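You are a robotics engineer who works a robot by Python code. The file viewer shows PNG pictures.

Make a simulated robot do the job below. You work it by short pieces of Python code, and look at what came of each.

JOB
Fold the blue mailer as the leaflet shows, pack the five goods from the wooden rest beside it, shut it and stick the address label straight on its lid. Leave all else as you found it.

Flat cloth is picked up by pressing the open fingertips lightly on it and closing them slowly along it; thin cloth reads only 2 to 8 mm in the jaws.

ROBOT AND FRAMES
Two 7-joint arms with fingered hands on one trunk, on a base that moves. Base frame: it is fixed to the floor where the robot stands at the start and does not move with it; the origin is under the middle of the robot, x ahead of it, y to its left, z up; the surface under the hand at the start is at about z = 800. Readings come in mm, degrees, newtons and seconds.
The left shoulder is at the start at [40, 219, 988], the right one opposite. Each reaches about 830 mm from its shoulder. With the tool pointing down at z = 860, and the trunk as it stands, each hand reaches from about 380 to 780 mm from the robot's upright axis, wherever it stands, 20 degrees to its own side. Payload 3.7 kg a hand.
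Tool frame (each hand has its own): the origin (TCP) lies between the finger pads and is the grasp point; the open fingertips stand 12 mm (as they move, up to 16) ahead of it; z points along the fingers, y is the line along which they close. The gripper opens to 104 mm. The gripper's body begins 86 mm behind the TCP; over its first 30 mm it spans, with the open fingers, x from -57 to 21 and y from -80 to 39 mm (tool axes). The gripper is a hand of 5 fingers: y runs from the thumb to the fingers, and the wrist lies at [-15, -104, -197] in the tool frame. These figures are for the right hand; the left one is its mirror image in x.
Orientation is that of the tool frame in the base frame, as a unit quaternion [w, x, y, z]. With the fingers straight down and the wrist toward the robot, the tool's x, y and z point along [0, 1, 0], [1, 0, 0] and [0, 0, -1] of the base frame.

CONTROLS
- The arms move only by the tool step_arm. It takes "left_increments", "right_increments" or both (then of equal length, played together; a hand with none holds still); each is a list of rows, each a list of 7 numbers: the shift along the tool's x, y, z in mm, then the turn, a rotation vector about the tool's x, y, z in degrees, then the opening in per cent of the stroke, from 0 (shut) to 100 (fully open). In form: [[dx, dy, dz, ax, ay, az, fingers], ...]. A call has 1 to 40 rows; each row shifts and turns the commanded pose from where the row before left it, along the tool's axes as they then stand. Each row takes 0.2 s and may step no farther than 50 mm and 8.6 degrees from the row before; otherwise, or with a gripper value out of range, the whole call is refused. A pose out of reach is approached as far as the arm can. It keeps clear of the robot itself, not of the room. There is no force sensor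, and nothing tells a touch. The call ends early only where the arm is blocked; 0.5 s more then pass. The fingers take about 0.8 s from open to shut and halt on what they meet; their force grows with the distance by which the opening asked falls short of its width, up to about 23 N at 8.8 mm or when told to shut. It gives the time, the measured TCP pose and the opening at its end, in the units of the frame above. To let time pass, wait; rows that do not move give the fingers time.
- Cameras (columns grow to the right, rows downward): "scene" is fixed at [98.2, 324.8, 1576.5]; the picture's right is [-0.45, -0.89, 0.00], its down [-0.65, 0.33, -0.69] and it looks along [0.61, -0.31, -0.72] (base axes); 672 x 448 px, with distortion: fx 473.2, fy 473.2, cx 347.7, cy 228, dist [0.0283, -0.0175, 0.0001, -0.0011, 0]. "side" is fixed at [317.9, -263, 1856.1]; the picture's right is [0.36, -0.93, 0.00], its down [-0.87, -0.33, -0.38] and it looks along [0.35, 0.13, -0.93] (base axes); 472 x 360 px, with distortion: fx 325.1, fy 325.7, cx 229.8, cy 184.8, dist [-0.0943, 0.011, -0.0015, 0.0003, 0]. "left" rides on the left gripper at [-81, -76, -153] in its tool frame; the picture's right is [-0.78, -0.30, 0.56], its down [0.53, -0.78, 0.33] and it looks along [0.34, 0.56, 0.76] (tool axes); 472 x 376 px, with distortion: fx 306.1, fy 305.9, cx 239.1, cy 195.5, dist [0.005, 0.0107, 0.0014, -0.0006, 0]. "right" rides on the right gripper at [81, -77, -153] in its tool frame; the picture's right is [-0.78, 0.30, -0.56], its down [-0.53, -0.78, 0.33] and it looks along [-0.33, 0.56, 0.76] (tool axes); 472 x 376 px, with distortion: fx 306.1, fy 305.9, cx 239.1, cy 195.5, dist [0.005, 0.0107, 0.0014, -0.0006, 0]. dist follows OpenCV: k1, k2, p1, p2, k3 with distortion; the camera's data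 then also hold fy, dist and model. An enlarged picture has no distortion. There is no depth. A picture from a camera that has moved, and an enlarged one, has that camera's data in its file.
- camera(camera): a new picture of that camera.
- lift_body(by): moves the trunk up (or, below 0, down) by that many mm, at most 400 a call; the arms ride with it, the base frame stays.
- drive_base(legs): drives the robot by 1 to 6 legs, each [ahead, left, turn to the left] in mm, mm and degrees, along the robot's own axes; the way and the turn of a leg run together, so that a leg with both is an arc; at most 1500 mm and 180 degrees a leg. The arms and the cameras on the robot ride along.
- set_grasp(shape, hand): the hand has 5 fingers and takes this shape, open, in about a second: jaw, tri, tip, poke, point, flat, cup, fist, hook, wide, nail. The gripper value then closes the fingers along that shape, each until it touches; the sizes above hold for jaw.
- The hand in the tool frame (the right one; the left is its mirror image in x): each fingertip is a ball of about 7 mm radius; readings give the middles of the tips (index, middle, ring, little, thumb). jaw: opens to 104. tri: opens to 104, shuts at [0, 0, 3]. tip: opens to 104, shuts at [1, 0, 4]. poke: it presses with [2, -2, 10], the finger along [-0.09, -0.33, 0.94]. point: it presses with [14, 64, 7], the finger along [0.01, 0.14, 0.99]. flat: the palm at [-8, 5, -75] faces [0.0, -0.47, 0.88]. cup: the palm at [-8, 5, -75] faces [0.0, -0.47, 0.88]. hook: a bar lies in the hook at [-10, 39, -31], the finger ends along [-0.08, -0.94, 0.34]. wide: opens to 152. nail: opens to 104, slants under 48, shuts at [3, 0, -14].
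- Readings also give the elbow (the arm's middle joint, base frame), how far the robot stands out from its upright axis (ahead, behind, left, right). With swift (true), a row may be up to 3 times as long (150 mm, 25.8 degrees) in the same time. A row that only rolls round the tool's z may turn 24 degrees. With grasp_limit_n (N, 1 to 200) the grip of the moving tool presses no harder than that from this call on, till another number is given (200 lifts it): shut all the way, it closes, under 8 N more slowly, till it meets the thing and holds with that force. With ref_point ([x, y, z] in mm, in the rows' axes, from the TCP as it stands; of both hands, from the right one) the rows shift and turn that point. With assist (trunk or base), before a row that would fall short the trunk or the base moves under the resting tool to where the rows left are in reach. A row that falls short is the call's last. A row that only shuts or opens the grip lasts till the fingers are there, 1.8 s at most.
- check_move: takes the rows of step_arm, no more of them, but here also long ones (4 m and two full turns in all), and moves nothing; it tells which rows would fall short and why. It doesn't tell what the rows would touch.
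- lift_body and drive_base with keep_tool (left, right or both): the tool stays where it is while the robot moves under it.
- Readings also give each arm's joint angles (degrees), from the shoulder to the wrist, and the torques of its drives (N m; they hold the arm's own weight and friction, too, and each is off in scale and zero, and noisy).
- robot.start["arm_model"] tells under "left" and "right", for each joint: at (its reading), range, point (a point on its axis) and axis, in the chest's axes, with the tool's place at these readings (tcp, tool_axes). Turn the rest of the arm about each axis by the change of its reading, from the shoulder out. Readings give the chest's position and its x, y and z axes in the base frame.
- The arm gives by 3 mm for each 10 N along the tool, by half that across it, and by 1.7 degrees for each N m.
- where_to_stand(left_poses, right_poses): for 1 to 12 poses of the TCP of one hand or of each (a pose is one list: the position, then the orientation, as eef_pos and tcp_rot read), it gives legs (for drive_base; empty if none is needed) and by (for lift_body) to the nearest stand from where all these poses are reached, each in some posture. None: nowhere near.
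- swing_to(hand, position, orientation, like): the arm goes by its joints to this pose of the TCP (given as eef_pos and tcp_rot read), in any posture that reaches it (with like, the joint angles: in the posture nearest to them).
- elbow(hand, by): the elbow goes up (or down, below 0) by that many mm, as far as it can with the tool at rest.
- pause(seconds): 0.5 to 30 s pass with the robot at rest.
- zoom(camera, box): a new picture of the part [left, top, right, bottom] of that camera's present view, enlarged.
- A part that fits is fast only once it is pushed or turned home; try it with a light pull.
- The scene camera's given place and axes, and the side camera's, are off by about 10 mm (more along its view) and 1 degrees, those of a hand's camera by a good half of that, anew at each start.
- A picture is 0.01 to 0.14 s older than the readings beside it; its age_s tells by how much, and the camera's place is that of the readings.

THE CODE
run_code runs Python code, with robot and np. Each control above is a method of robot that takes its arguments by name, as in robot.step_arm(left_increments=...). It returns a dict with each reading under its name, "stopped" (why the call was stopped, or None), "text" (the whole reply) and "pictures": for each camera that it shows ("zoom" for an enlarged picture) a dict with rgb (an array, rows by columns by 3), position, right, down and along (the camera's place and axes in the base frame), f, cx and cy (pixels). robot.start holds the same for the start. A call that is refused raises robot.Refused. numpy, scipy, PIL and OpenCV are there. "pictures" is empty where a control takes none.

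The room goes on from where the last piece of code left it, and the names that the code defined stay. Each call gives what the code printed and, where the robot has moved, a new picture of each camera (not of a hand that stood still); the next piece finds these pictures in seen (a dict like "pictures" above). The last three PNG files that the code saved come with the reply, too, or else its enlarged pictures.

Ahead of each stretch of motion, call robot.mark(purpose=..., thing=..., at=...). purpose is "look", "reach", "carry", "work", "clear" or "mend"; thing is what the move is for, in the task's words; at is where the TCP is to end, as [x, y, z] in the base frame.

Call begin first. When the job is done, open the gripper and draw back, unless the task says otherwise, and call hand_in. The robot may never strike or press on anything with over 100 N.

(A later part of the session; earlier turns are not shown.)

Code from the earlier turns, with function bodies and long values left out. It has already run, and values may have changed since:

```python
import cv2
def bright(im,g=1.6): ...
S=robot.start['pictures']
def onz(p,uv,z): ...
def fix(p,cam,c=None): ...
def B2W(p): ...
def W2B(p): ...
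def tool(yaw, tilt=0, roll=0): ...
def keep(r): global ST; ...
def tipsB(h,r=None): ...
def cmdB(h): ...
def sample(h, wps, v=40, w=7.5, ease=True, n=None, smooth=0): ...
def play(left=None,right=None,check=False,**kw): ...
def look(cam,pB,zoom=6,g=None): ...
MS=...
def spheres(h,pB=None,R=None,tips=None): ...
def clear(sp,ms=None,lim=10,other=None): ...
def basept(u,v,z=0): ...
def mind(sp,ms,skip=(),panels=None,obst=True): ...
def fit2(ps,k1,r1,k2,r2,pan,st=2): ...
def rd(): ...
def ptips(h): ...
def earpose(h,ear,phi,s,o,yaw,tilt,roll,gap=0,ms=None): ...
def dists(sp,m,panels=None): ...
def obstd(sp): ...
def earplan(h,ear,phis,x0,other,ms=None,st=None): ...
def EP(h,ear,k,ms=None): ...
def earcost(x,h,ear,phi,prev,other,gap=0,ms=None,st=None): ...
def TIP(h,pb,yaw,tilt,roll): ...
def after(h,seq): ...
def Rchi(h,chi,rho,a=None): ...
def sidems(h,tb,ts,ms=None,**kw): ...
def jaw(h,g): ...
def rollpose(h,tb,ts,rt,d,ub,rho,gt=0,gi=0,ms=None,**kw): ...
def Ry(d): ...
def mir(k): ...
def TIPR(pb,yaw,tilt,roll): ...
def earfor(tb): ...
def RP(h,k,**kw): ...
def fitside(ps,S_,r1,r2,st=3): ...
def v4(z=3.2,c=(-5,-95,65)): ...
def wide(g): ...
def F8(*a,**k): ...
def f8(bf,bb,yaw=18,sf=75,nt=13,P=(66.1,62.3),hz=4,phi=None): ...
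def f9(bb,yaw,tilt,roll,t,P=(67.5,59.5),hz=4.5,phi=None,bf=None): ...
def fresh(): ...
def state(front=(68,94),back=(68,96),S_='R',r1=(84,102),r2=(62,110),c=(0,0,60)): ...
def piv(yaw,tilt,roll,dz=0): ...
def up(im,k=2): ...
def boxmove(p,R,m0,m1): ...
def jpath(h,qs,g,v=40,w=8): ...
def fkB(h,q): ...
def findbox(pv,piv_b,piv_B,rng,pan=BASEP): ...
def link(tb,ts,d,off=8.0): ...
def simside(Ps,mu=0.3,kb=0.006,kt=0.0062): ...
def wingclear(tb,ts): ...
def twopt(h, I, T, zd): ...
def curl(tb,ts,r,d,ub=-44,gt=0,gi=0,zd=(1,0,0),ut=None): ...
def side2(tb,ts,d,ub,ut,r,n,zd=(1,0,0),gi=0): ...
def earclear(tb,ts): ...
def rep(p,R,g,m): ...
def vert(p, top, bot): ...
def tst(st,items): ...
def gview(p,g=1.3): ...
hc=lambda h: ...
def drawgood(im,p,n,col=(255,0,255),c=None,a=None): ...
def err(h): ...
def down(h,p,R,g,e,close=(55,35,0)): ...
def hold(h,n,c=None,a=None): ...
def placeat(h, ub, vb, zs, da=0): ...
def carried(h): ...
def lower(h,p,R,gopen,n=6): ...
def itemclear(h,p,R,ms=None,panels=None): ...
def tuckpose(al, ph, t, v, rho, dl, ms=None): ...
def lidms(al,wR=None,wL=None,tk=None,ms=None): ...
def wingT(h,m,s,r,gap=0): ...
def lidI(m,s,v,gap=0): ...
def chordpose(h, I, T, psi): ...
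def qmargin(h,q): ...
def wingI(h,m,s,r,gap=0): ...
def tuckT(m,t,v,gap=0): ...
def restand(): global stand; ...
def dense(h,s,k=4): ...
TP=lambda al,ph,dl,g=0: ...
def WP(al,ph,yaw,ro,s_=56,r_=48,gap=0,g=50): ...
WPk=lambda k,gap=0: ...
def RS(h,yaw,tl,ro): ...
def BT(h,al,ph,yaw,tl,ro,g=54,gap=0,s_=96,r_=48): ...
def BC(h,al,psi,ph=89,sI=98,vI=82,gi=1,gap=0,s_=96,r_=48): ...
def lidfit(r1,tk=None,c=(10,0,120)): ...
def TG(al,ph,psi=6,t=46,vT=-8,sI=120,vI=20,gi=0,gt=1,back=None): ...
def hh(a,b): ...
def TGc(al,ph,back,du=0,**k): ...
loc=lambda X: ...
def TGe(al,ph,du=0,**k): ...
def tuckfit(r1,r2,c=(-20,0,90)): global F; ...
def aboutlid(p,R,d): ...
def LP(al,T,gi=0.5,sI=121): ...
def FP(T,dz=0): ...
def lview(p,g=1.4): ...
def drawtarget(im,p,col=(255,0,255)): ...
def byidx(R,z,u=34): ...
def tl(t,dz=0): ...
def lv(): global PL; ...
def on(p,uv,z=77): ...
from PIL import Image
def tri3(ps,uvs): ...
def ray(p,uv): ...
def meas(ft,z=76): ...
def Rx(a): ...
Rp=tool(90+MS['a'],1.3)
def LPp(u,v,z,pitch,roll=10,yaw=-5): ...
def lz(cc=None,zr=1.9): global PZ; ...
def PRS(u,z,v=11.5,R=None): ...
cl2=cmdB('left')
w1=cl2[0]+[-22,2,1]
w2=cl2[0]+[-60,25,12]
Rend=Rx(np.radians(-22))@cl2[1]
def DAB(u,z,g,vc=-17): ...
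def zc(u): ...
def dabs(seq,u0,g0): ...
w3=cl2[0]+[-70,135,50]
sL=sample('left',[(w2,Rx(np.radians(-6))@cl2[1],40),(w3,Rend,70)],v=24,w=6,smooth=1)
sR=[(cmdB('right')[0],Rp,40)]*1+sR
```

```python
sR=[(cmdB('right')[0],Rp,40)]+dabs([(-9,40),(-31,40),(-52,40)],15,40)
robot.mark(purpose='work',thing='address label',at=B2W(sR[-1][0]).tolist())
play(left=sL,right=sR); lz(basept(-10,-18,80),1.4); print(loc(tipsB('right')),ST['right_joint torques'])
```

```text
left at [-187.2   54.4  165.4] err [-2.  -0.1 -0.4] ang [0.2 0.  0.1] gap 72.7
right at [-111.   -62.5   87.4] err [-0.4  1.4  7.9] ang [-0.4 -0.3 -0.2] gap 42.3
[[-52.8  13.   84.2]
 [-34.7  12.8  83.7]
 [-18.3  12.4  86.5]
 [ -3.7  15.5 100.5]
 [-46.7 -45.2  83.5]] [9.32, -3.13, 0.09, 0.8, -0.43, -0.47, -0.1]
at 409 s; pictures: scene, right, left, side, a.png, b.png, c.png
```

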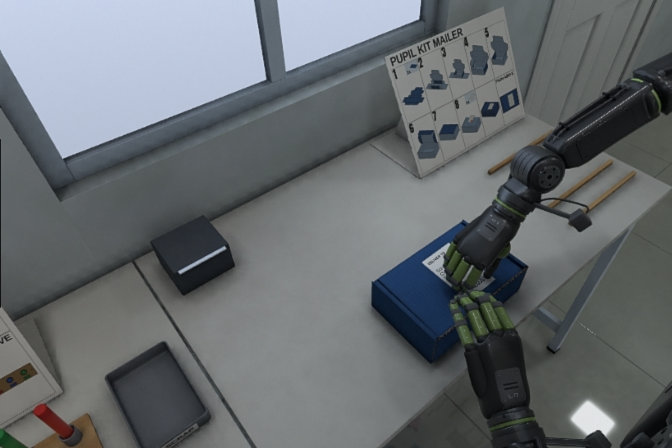

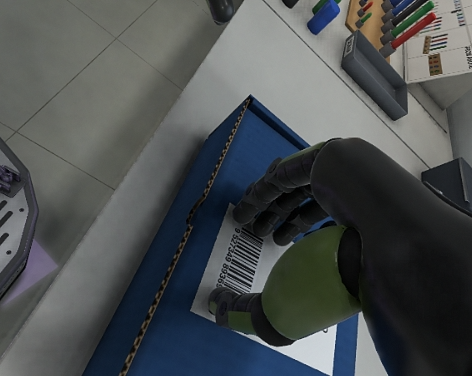

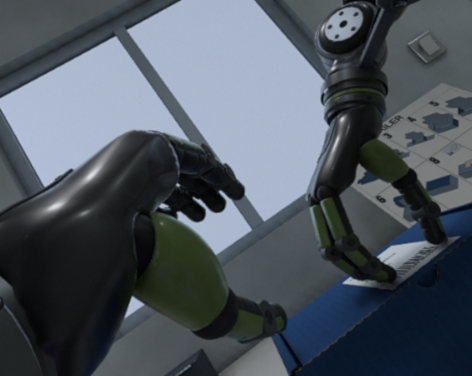

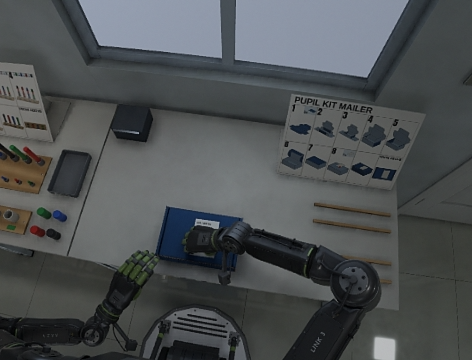

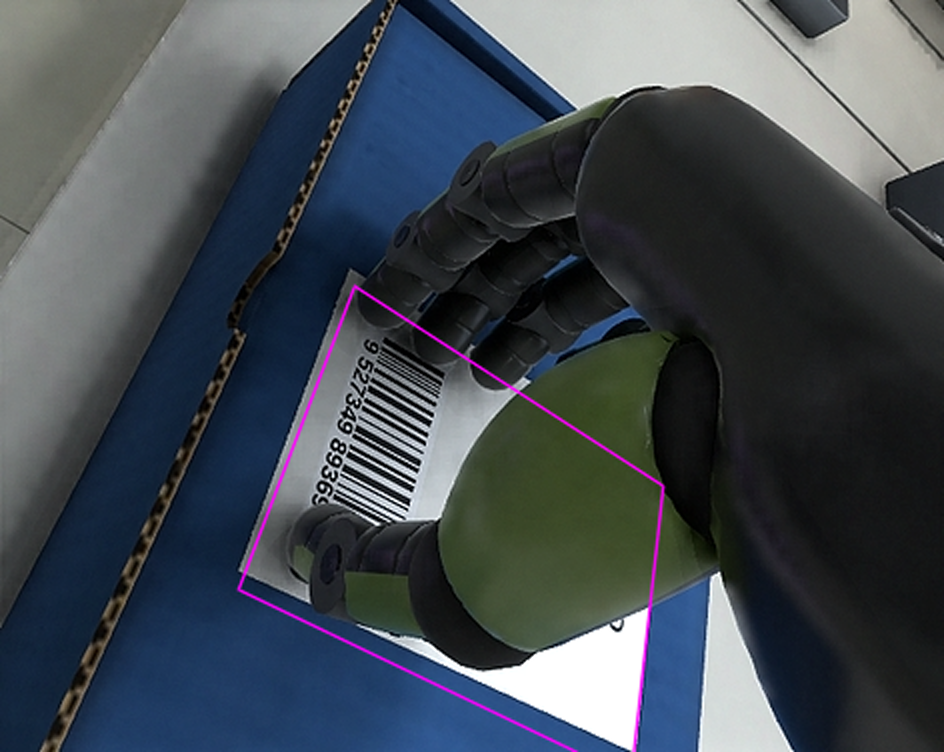

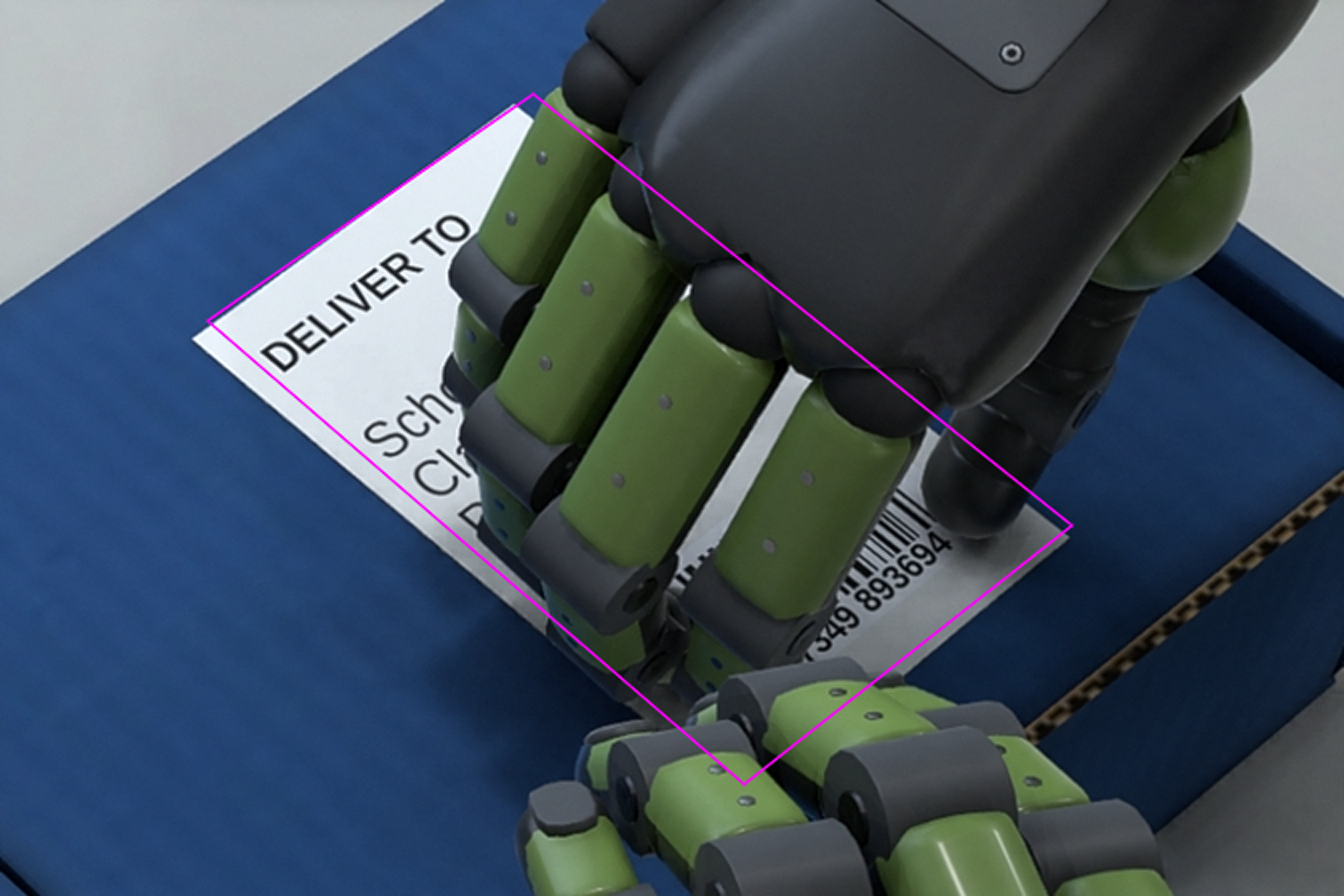

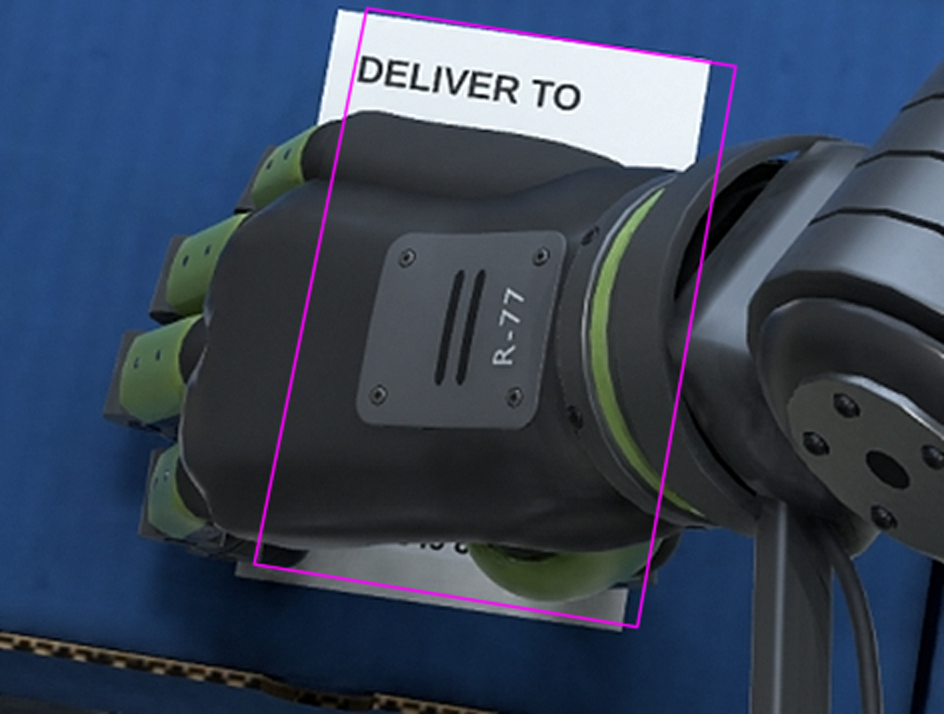

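```python
print(jaw('right',8).round(1))
first=[DAB(-52,zc(-52)+2,40),DAB(-51,zc(-52)+9,28),DAB(-50,zc(-52)+9,14),DAB(-49,zc(-49)+7,8),DAB(-49,zc(-49)+1,8),DAB(-49,zc(-49)-6,8),DAB(-49,zc(-49)-8.5,8),DAB(-49,zc(-49)-8.5,8)]
def dabs2(seq,u0,g):
    out=[]
    for u in seq:
        out+=[DAB(u0,zc(u0)+2,g),DAB(u0*0.8+u*0.2,zc(u0)+9,g),DAB(u0*0.45+u*0.55,zc(u)+11,g),DAB(u0*0.1+u*0.9,zc(u)+8,g),DAB(u,zc(u)+1,g),DAB(u,zc(u)-6,g),DAB(u,zc(u)-8.5,g),DAB(u,zc(u)-8.5,g)]; u0=u
    return out
sR=first+dabs2([-10,31],-49,8)
robot.mark(purpose='work',thing='address label',at=B2W(sR[-1][0]).tolist())
play(right=sR); lz(basept(-10,-18,80),1.4); print(loc(tipsB('right')),ST['right_joint torques'])
```

```text
[[  6.   11.1   4. ]
 [-11.   11.1   4. ]
 [-27.1  12.1   0.1]
 [-42.1  13.7 -12.5]
 [  0.  -12.    2.9]]
right at [-26.1 -62.4  89.4] err [1.5 1.3 7.2] ang [-0.  -0.1 -0.2] gap 11.0
[[ 31.9  -4.   85.6]
 [ 49.9  -4.   85.6]
 [ 65.4  -3.1  89.1]
 [ 80.2  -2.4 101.5]
 [ 37.4 -26.8  87. ]] [12.78, -2.54, 2.16, 1.08, -0.37, -0.05, -0.08]
at 416 s; pictures: scene, right, side, a.png, b.png, c.png
```

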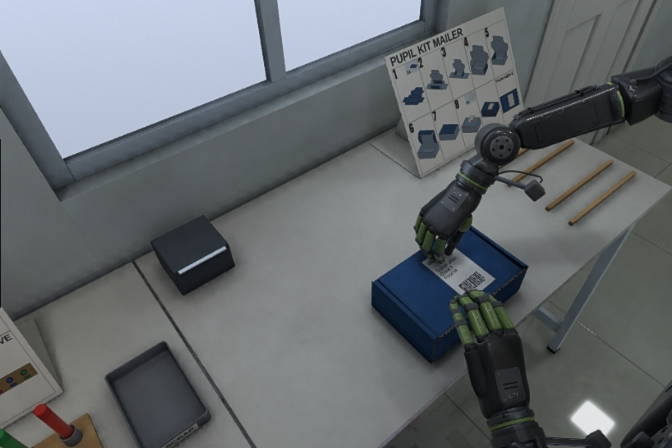

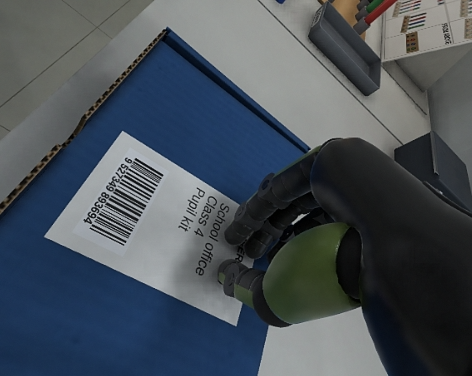

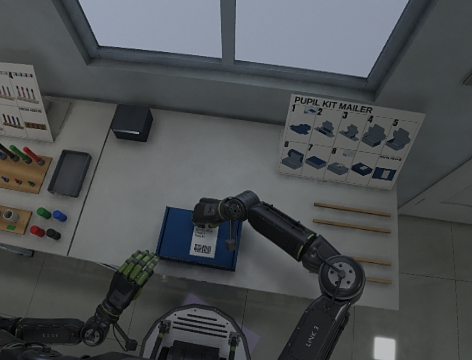

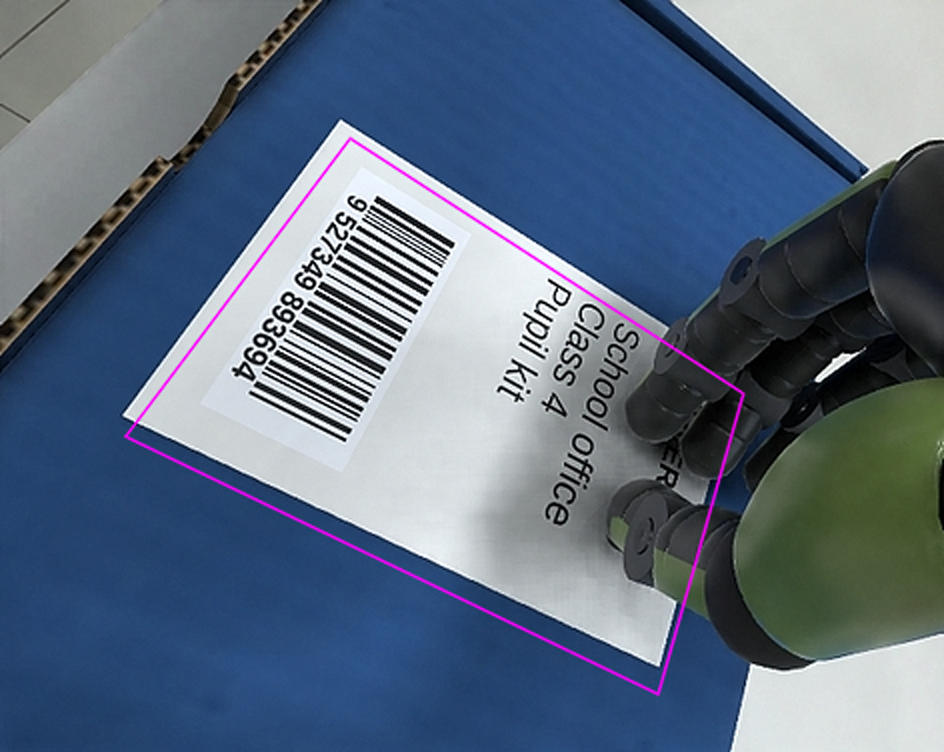

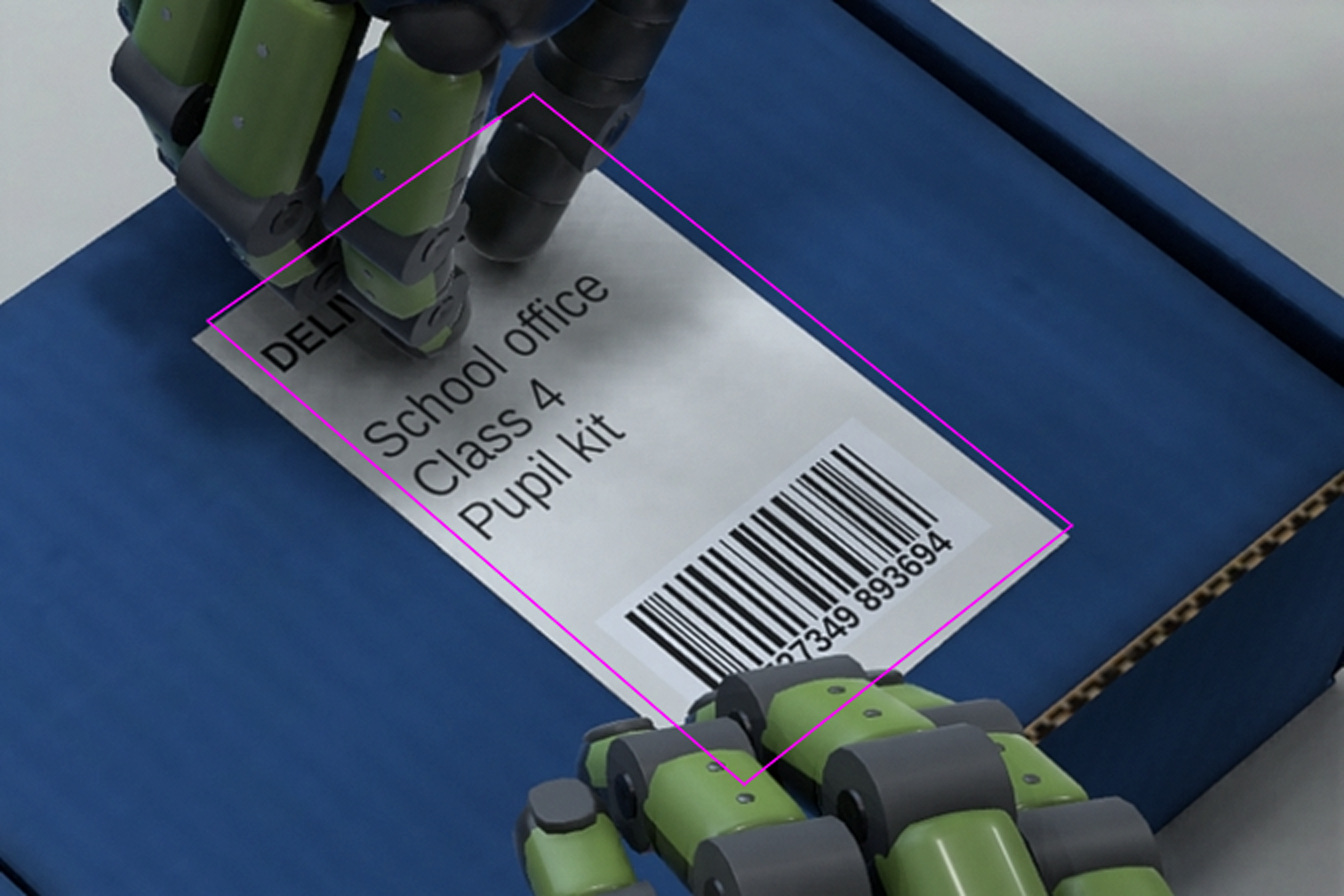

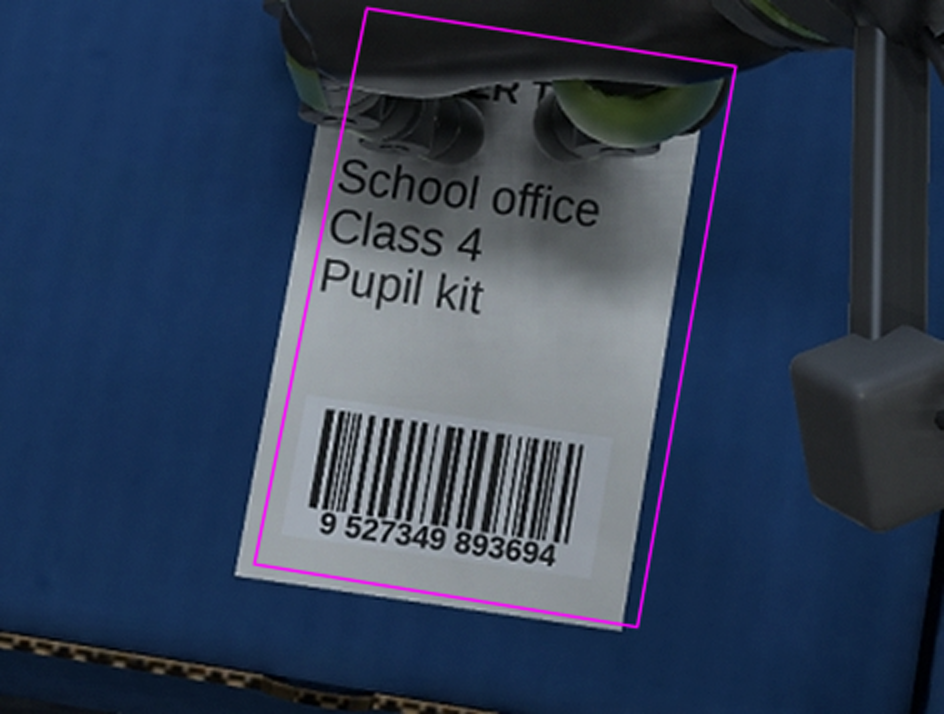

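```python
c=cmdB('right'); r1=c[0]+[0,0,30]; r2=c[0]+[-15,-50,95]; r3=c[0]+[-60,-190,130]
Rr3=tool(65,8)
sR=sample('right',[(r1,Rp,15),(r2,Rp,70),(r3,Rr3,100)],v=30,w=6,smooth=1)
cl3=cmdB('left'); l3=cl3[0]+[-10,110,35]
sL=sample('left',[(l3,cl3[1],100)],n=len(sR))
print(len(sR))
for s,l in zip(sR,sL): print(loc(s[0]),round(s[2]),mind(spheres('right',s[0],s[1],jaw('right',s[2])),MS),mind(spheres('left',l[0],l[1],jaw('left',l[2])),MS))
play(left=sL,right=sR,check=True)
```

```text
10
[ 35.9 -18.7  99.8] 11 (11.317874187528865, 'lid:t3') (63.706454775482314, 'front:t3')
[ 33.3 -27.4 122.3] 24 (33.903089579782474, 'lid:t3') (67.32796865649846, 'front:t3')
[ 28.7 -42.7 146.1] 44 (57.74454797281936, 'lid:t3') (72.3731333024744, 'oL:t3')
[ 22.9 -61.9 166.4] 63 (76.6153273892107, 'tR:t3') (78.80700446600571, 'oL:t3')
[ 15.6 -85.  180.1] 74 (88.75446412921568, 'tR:t3') (86.5854573492357, 'oL:t3')
[   7.2 -111.3  188.4] 80 (99, '') (95.51334386217337, 'oL:t3')
[  -1.6 -138.6  195.2] 85 (99, '') (99, '')
[ -10.3 -165.8  202. ] 91 (99, '') (99, '')
[ -18.  -189.6  207.9] 97 (99, '') (99, '')
[ -23.5 -206.6  212.2] 100 (99, '') (99, '')
every row is in reach
left fingertips at the last pose, as now bent (base frame): [[345.0, 73.0, 1040.0], [350.0, 89.0, 1041.0], [351.0, 106.0, 1045.0], [344.0, 122.0, 1052.0], [312.0, 94.0, 962.0]]
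right fingertips at the last pose, as now bent (base frame): [[515.0, -289.0, 1012.0], [531.0, -293.0, 1012.0], [548.0, -297.0, 1015.0], [561.0, -300.0, 1028.0], [514.0, -313.0, 1011.0]]
at 416 s; pictures: scene, side
```

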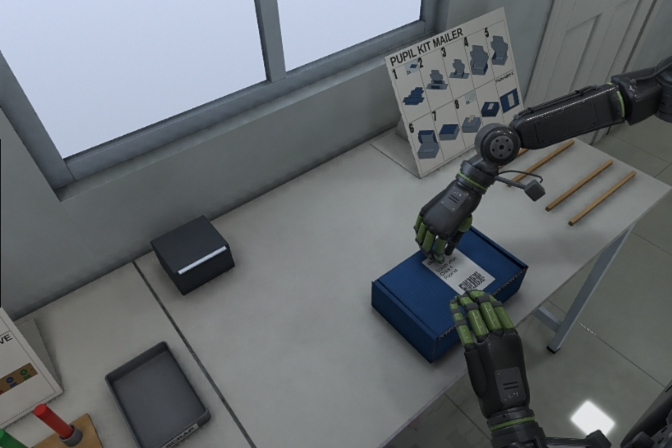

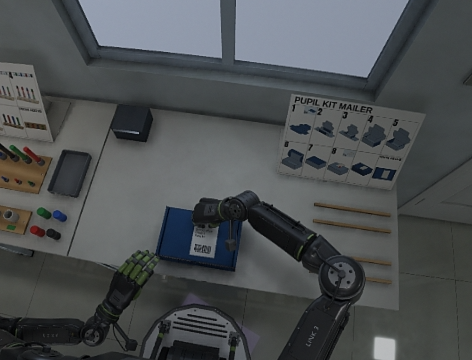

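```python
robot.mark(purpose='clear',thing='mailer',at=B2W(r3).tolist())
play(left=sL,right=sR)
cc=basept(0,0,60)
PZ=[look('right',cc,1.3),look('scene',cc,3.2),look('side',cc,4.2)]
for p,n in zip(PZ,['a.png','b.png','c.png']):
    im=bright(p['rgb'],1.4)
    im=cv2.resize(np.ascontiguousarray(im),None,fx=2,fy=2,interpolation=cv2.INTER_CUBIC)
    Image.fromarray(im).save(n)
```

```text
left at [-196.6  164.6  200.9] err [-1.4  0.1  0.1] ang [ 0.1  0.1 -0.1] gap 100.8
right at [ -87.9 -252.6  213.3] err [-0.2  1.2  1.1] ang [ 0.1 -0.3 -0. ] gap 104.0
at 419 s; pictures: scene, right, left, side, a.png, b.png, c.png
```

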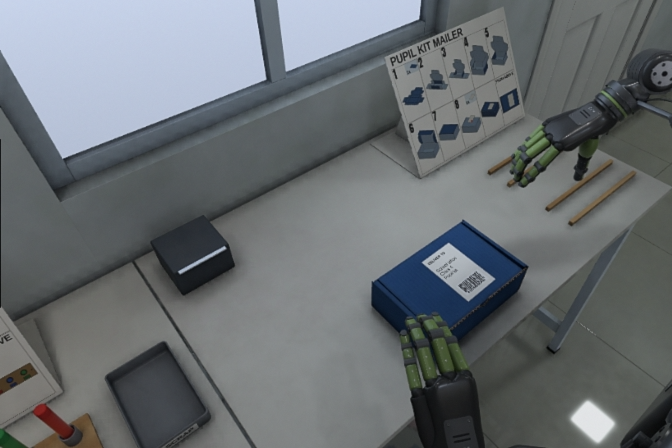

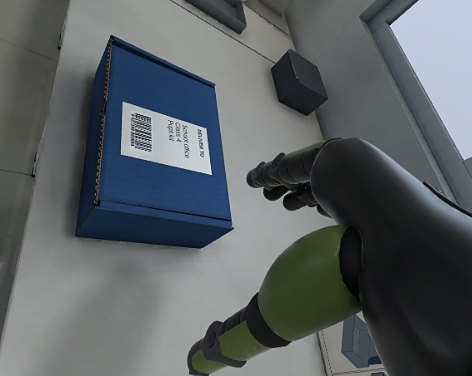

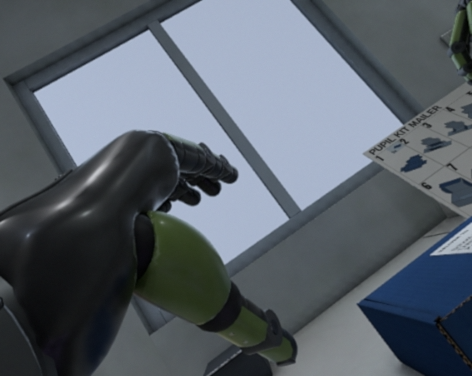

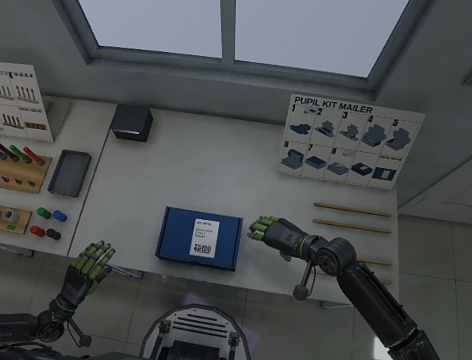

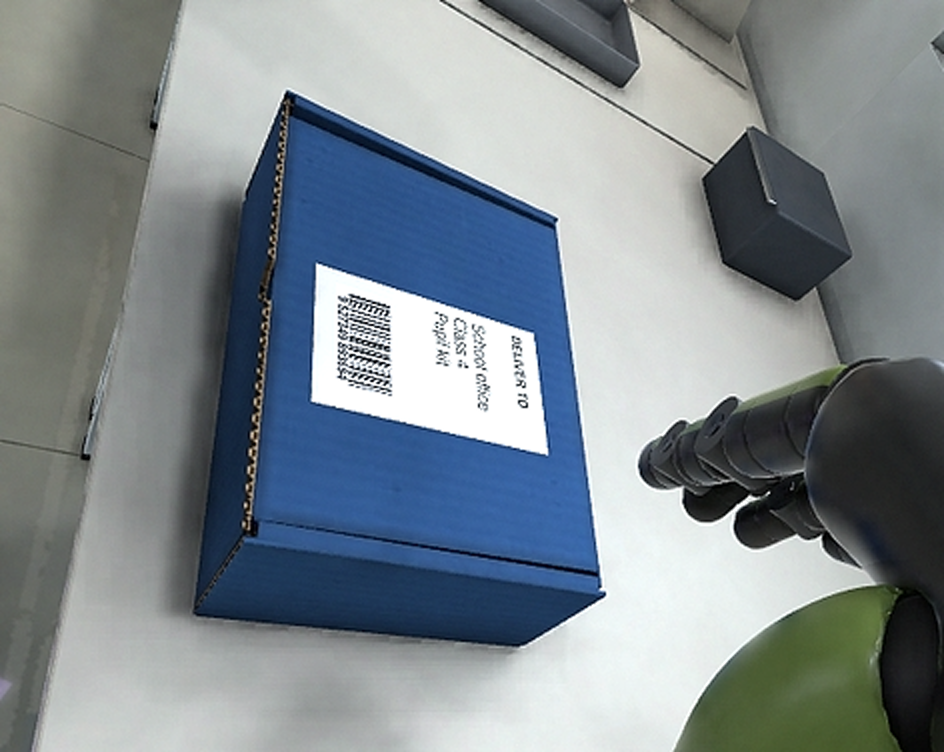

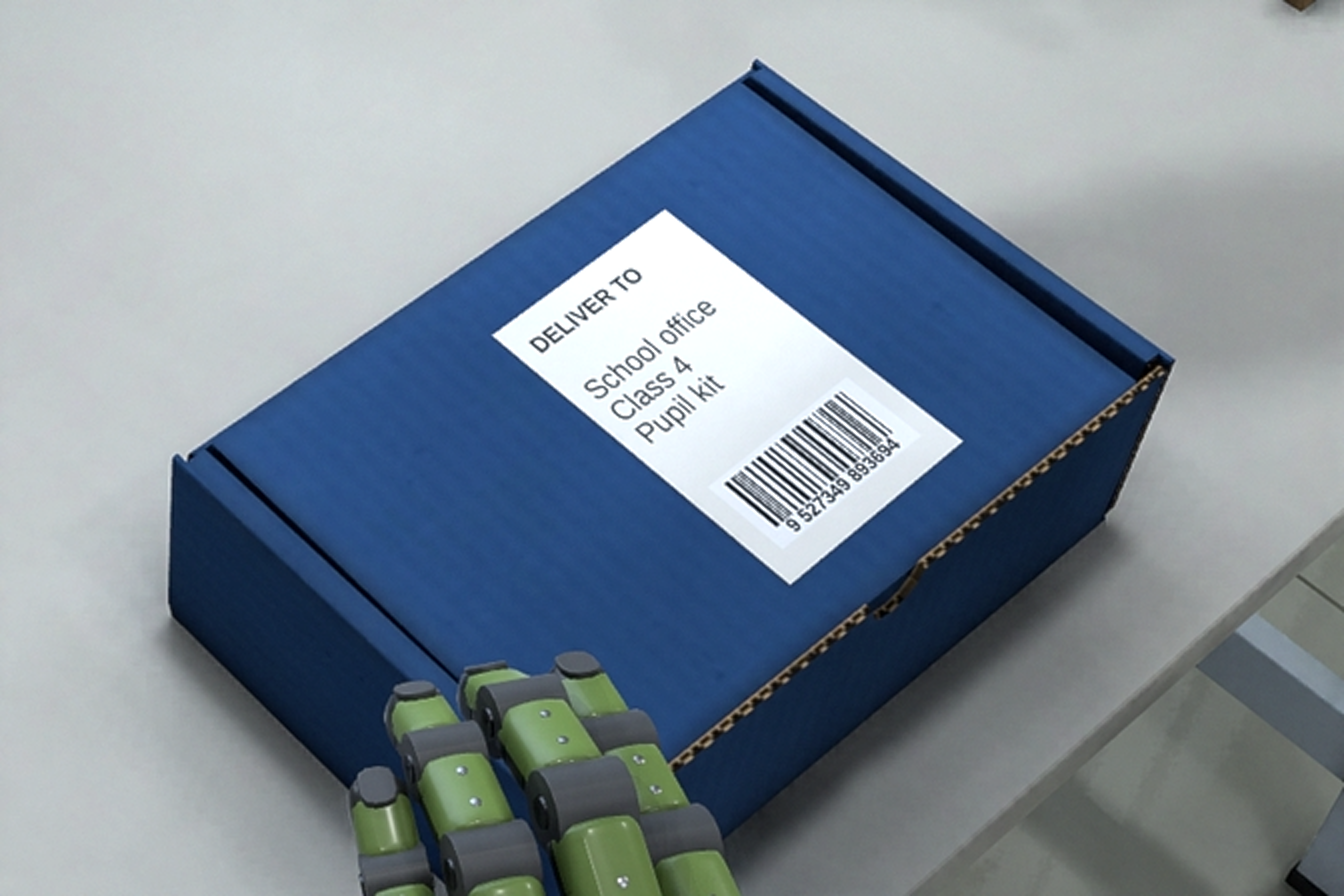

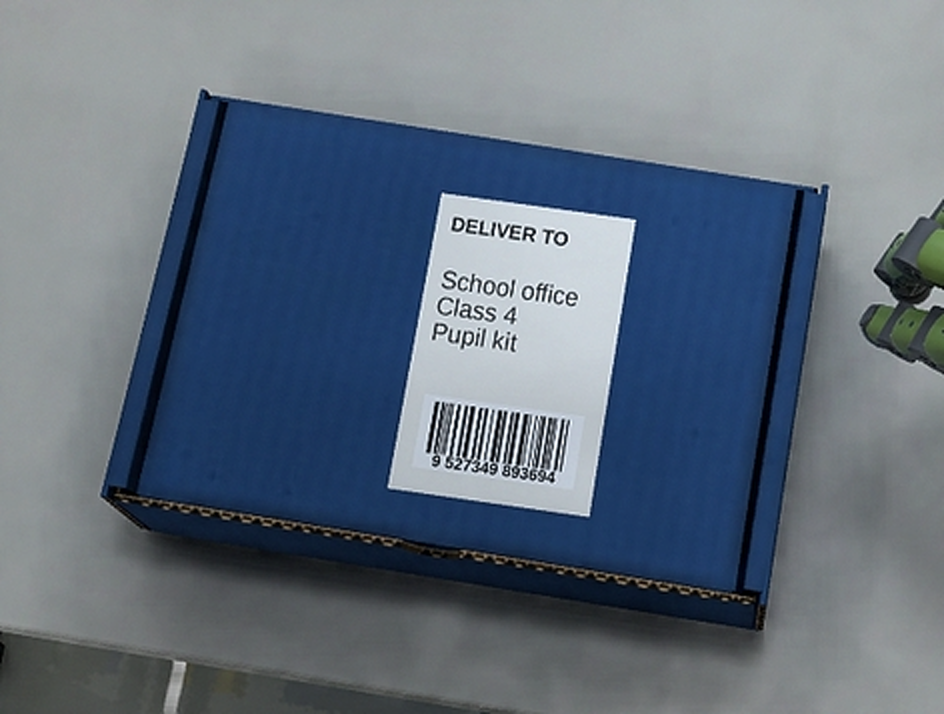

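```python
M8=meas({'FL':[(535,332),(492,335),(441,193)],'FR':[(548,455),(665,209),(636,219)],'NR':[(311,402),(963,440),(589,516)],'NL':[(316,263),(792,584),(388,489)],
 'lidBL':[None,(214,449),(227,102)],'lidBR':[(598,572),(743,82),(796,189)],'lidFR':[(258,520),(1133,375),(737,589)]})
for a,b in[('FL','FR'),('NL','NR'),('lidBL','lidBR')]:
    d=M8[b]-M8[a]; print(a,b,round(np.linalg.norm(d),1),np.degrees(np.arctan2(d[0],-d[1])).round(1))
for a,b in[('NL','FL'),('NR','FR'),('lidFR','lidBR')]:
    d=M8[b]-M8[a]; print(a,b,round(np.linalg.norm(d),1),np.degrees(np.arctan2(d[1],d[0])).round(1),'slope',np.degrees(np.arctan2(d[2],d[0])).round(1))
s0=robot.start['pictures']; n1=robot.camera(camera='scene')['pictures']['scene']['rgb']; n2=robot.camera(camera='side')['pictures']['side']['rgb']
Image.fromarray(np.hstack([bright(s0['scene']['rgb'],1.3),bright(n1,1.3)])).save('a.png')
Image.fromarray(cv2.resize(np.hstack([bright(s0['side']['rgb'],1.8),bright(n2,1.8)]),None,fx=1.5,fy=1.5,interpolation=cv2.INTER_CUBIC)).save('b.png')
p=look('scene',W2B(onz(fix(S['scene'],'scene'),[(455,95)],900))[0],3.6); Image.fromarray(cv2.resize(bright(p['rgb'],1.4),None,fx=2,fy=2,interpolation=cv2.INTER_CUBIC)).save('c.png')
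```

```text
FL [54.2 23.7 79.5] [0.3 0.3 0.5]
FR [ 56.  -52.6  78.5] [0.6 0.1 0.5]
NR [-57.8 -54.9  75. ] [0.8 0.2 0.6]
NL [-59.8  20.8  75.5] [0.4 0.1 0.3]
lidBL [ 77.2 113.7  76.9] [0.8 0.8]
lidBR [  77.8 -111.9   78.3] [0.  0.4 0.4]
lidFR [ -74.2 -112.8   74.1] [0.4 0.7 0.3]
FL FR 76.3 1.3
NL NR 75.7 1.5
lidBL lidBR 225.5 0.2
NL FL 114.1 1.5 slope 2.0
NR FR 113.8 1.2 slope 1.8
lidFR lidBR 152.1 0.3 slope 1.6
at 419 s; pictures: a.png, b.png, c.png
```

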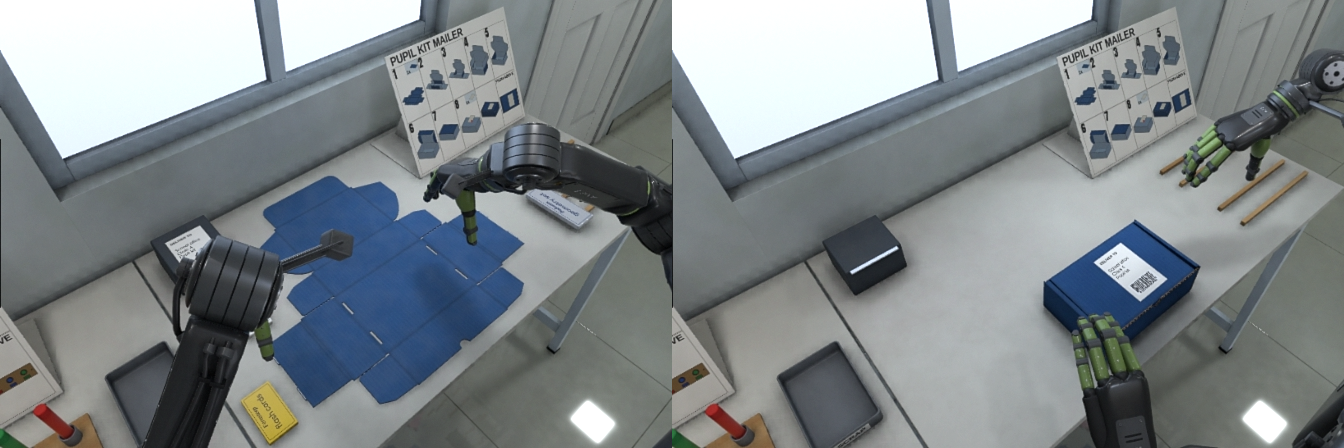

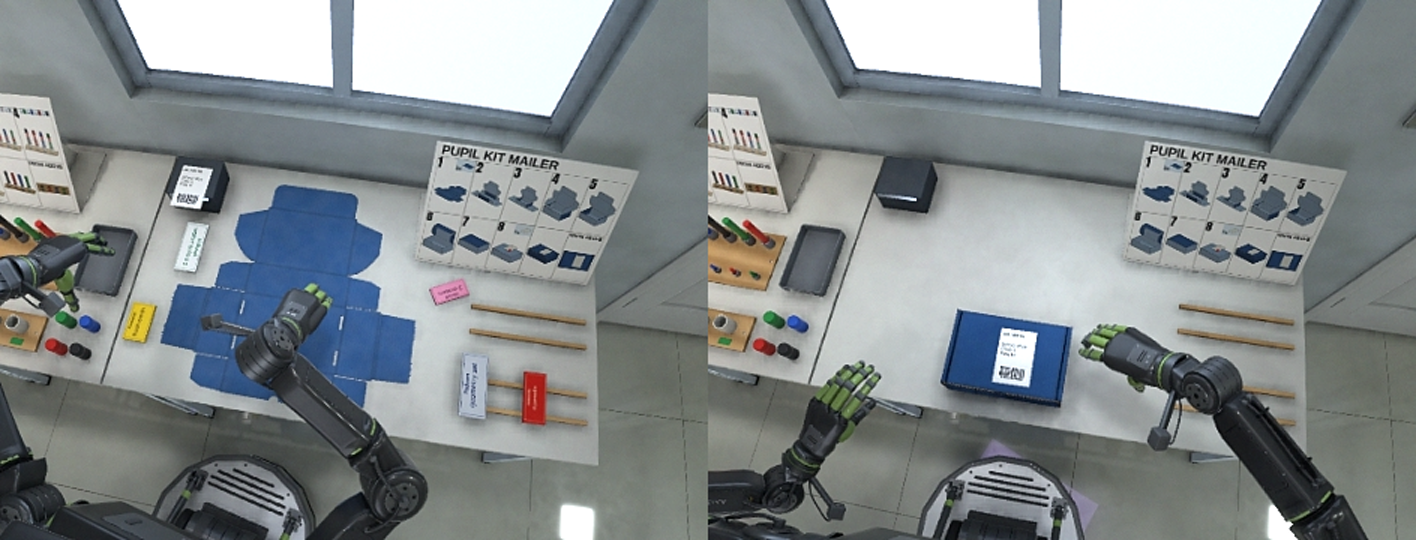

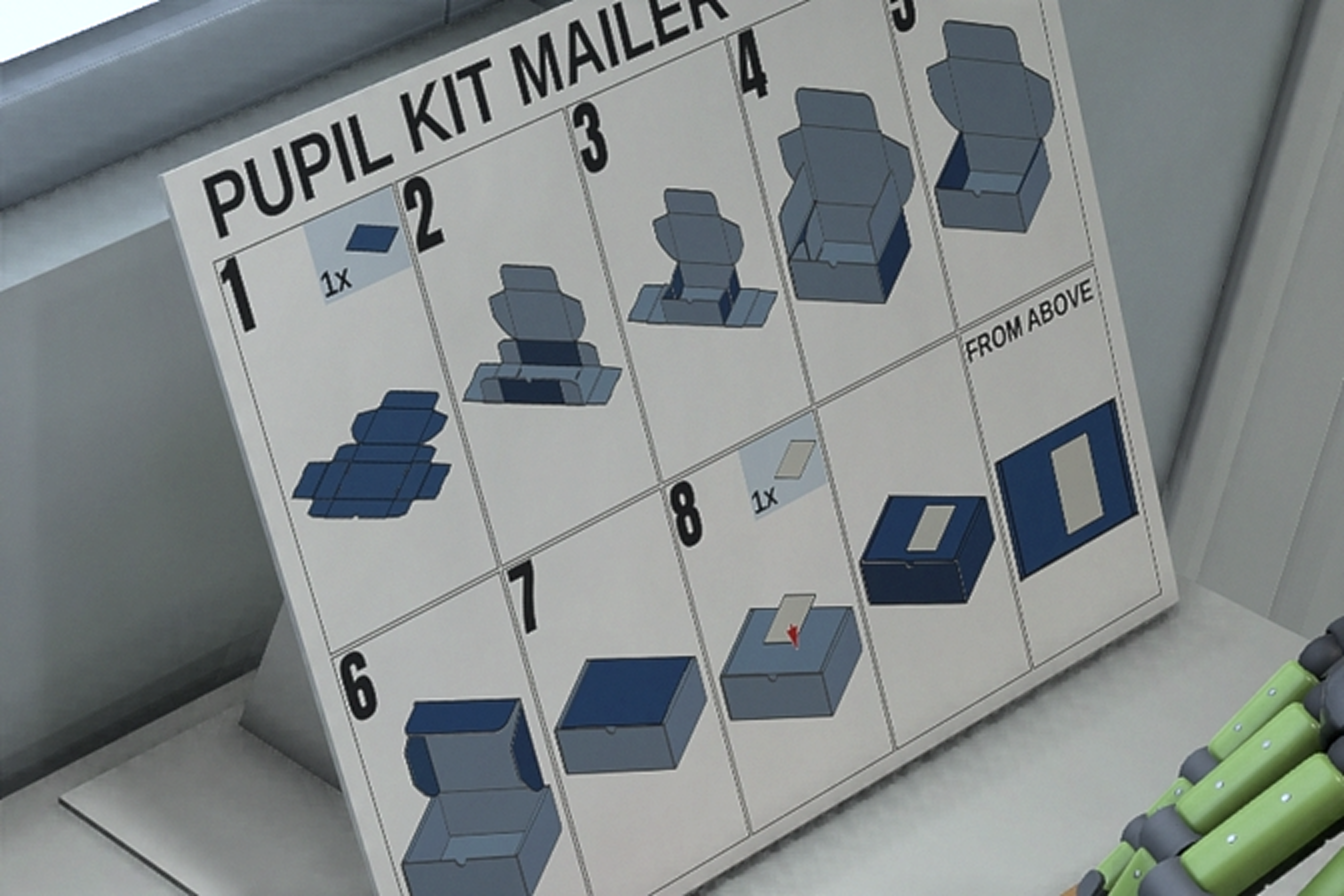

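Request:
hand_in()

```text
Handed in.
```

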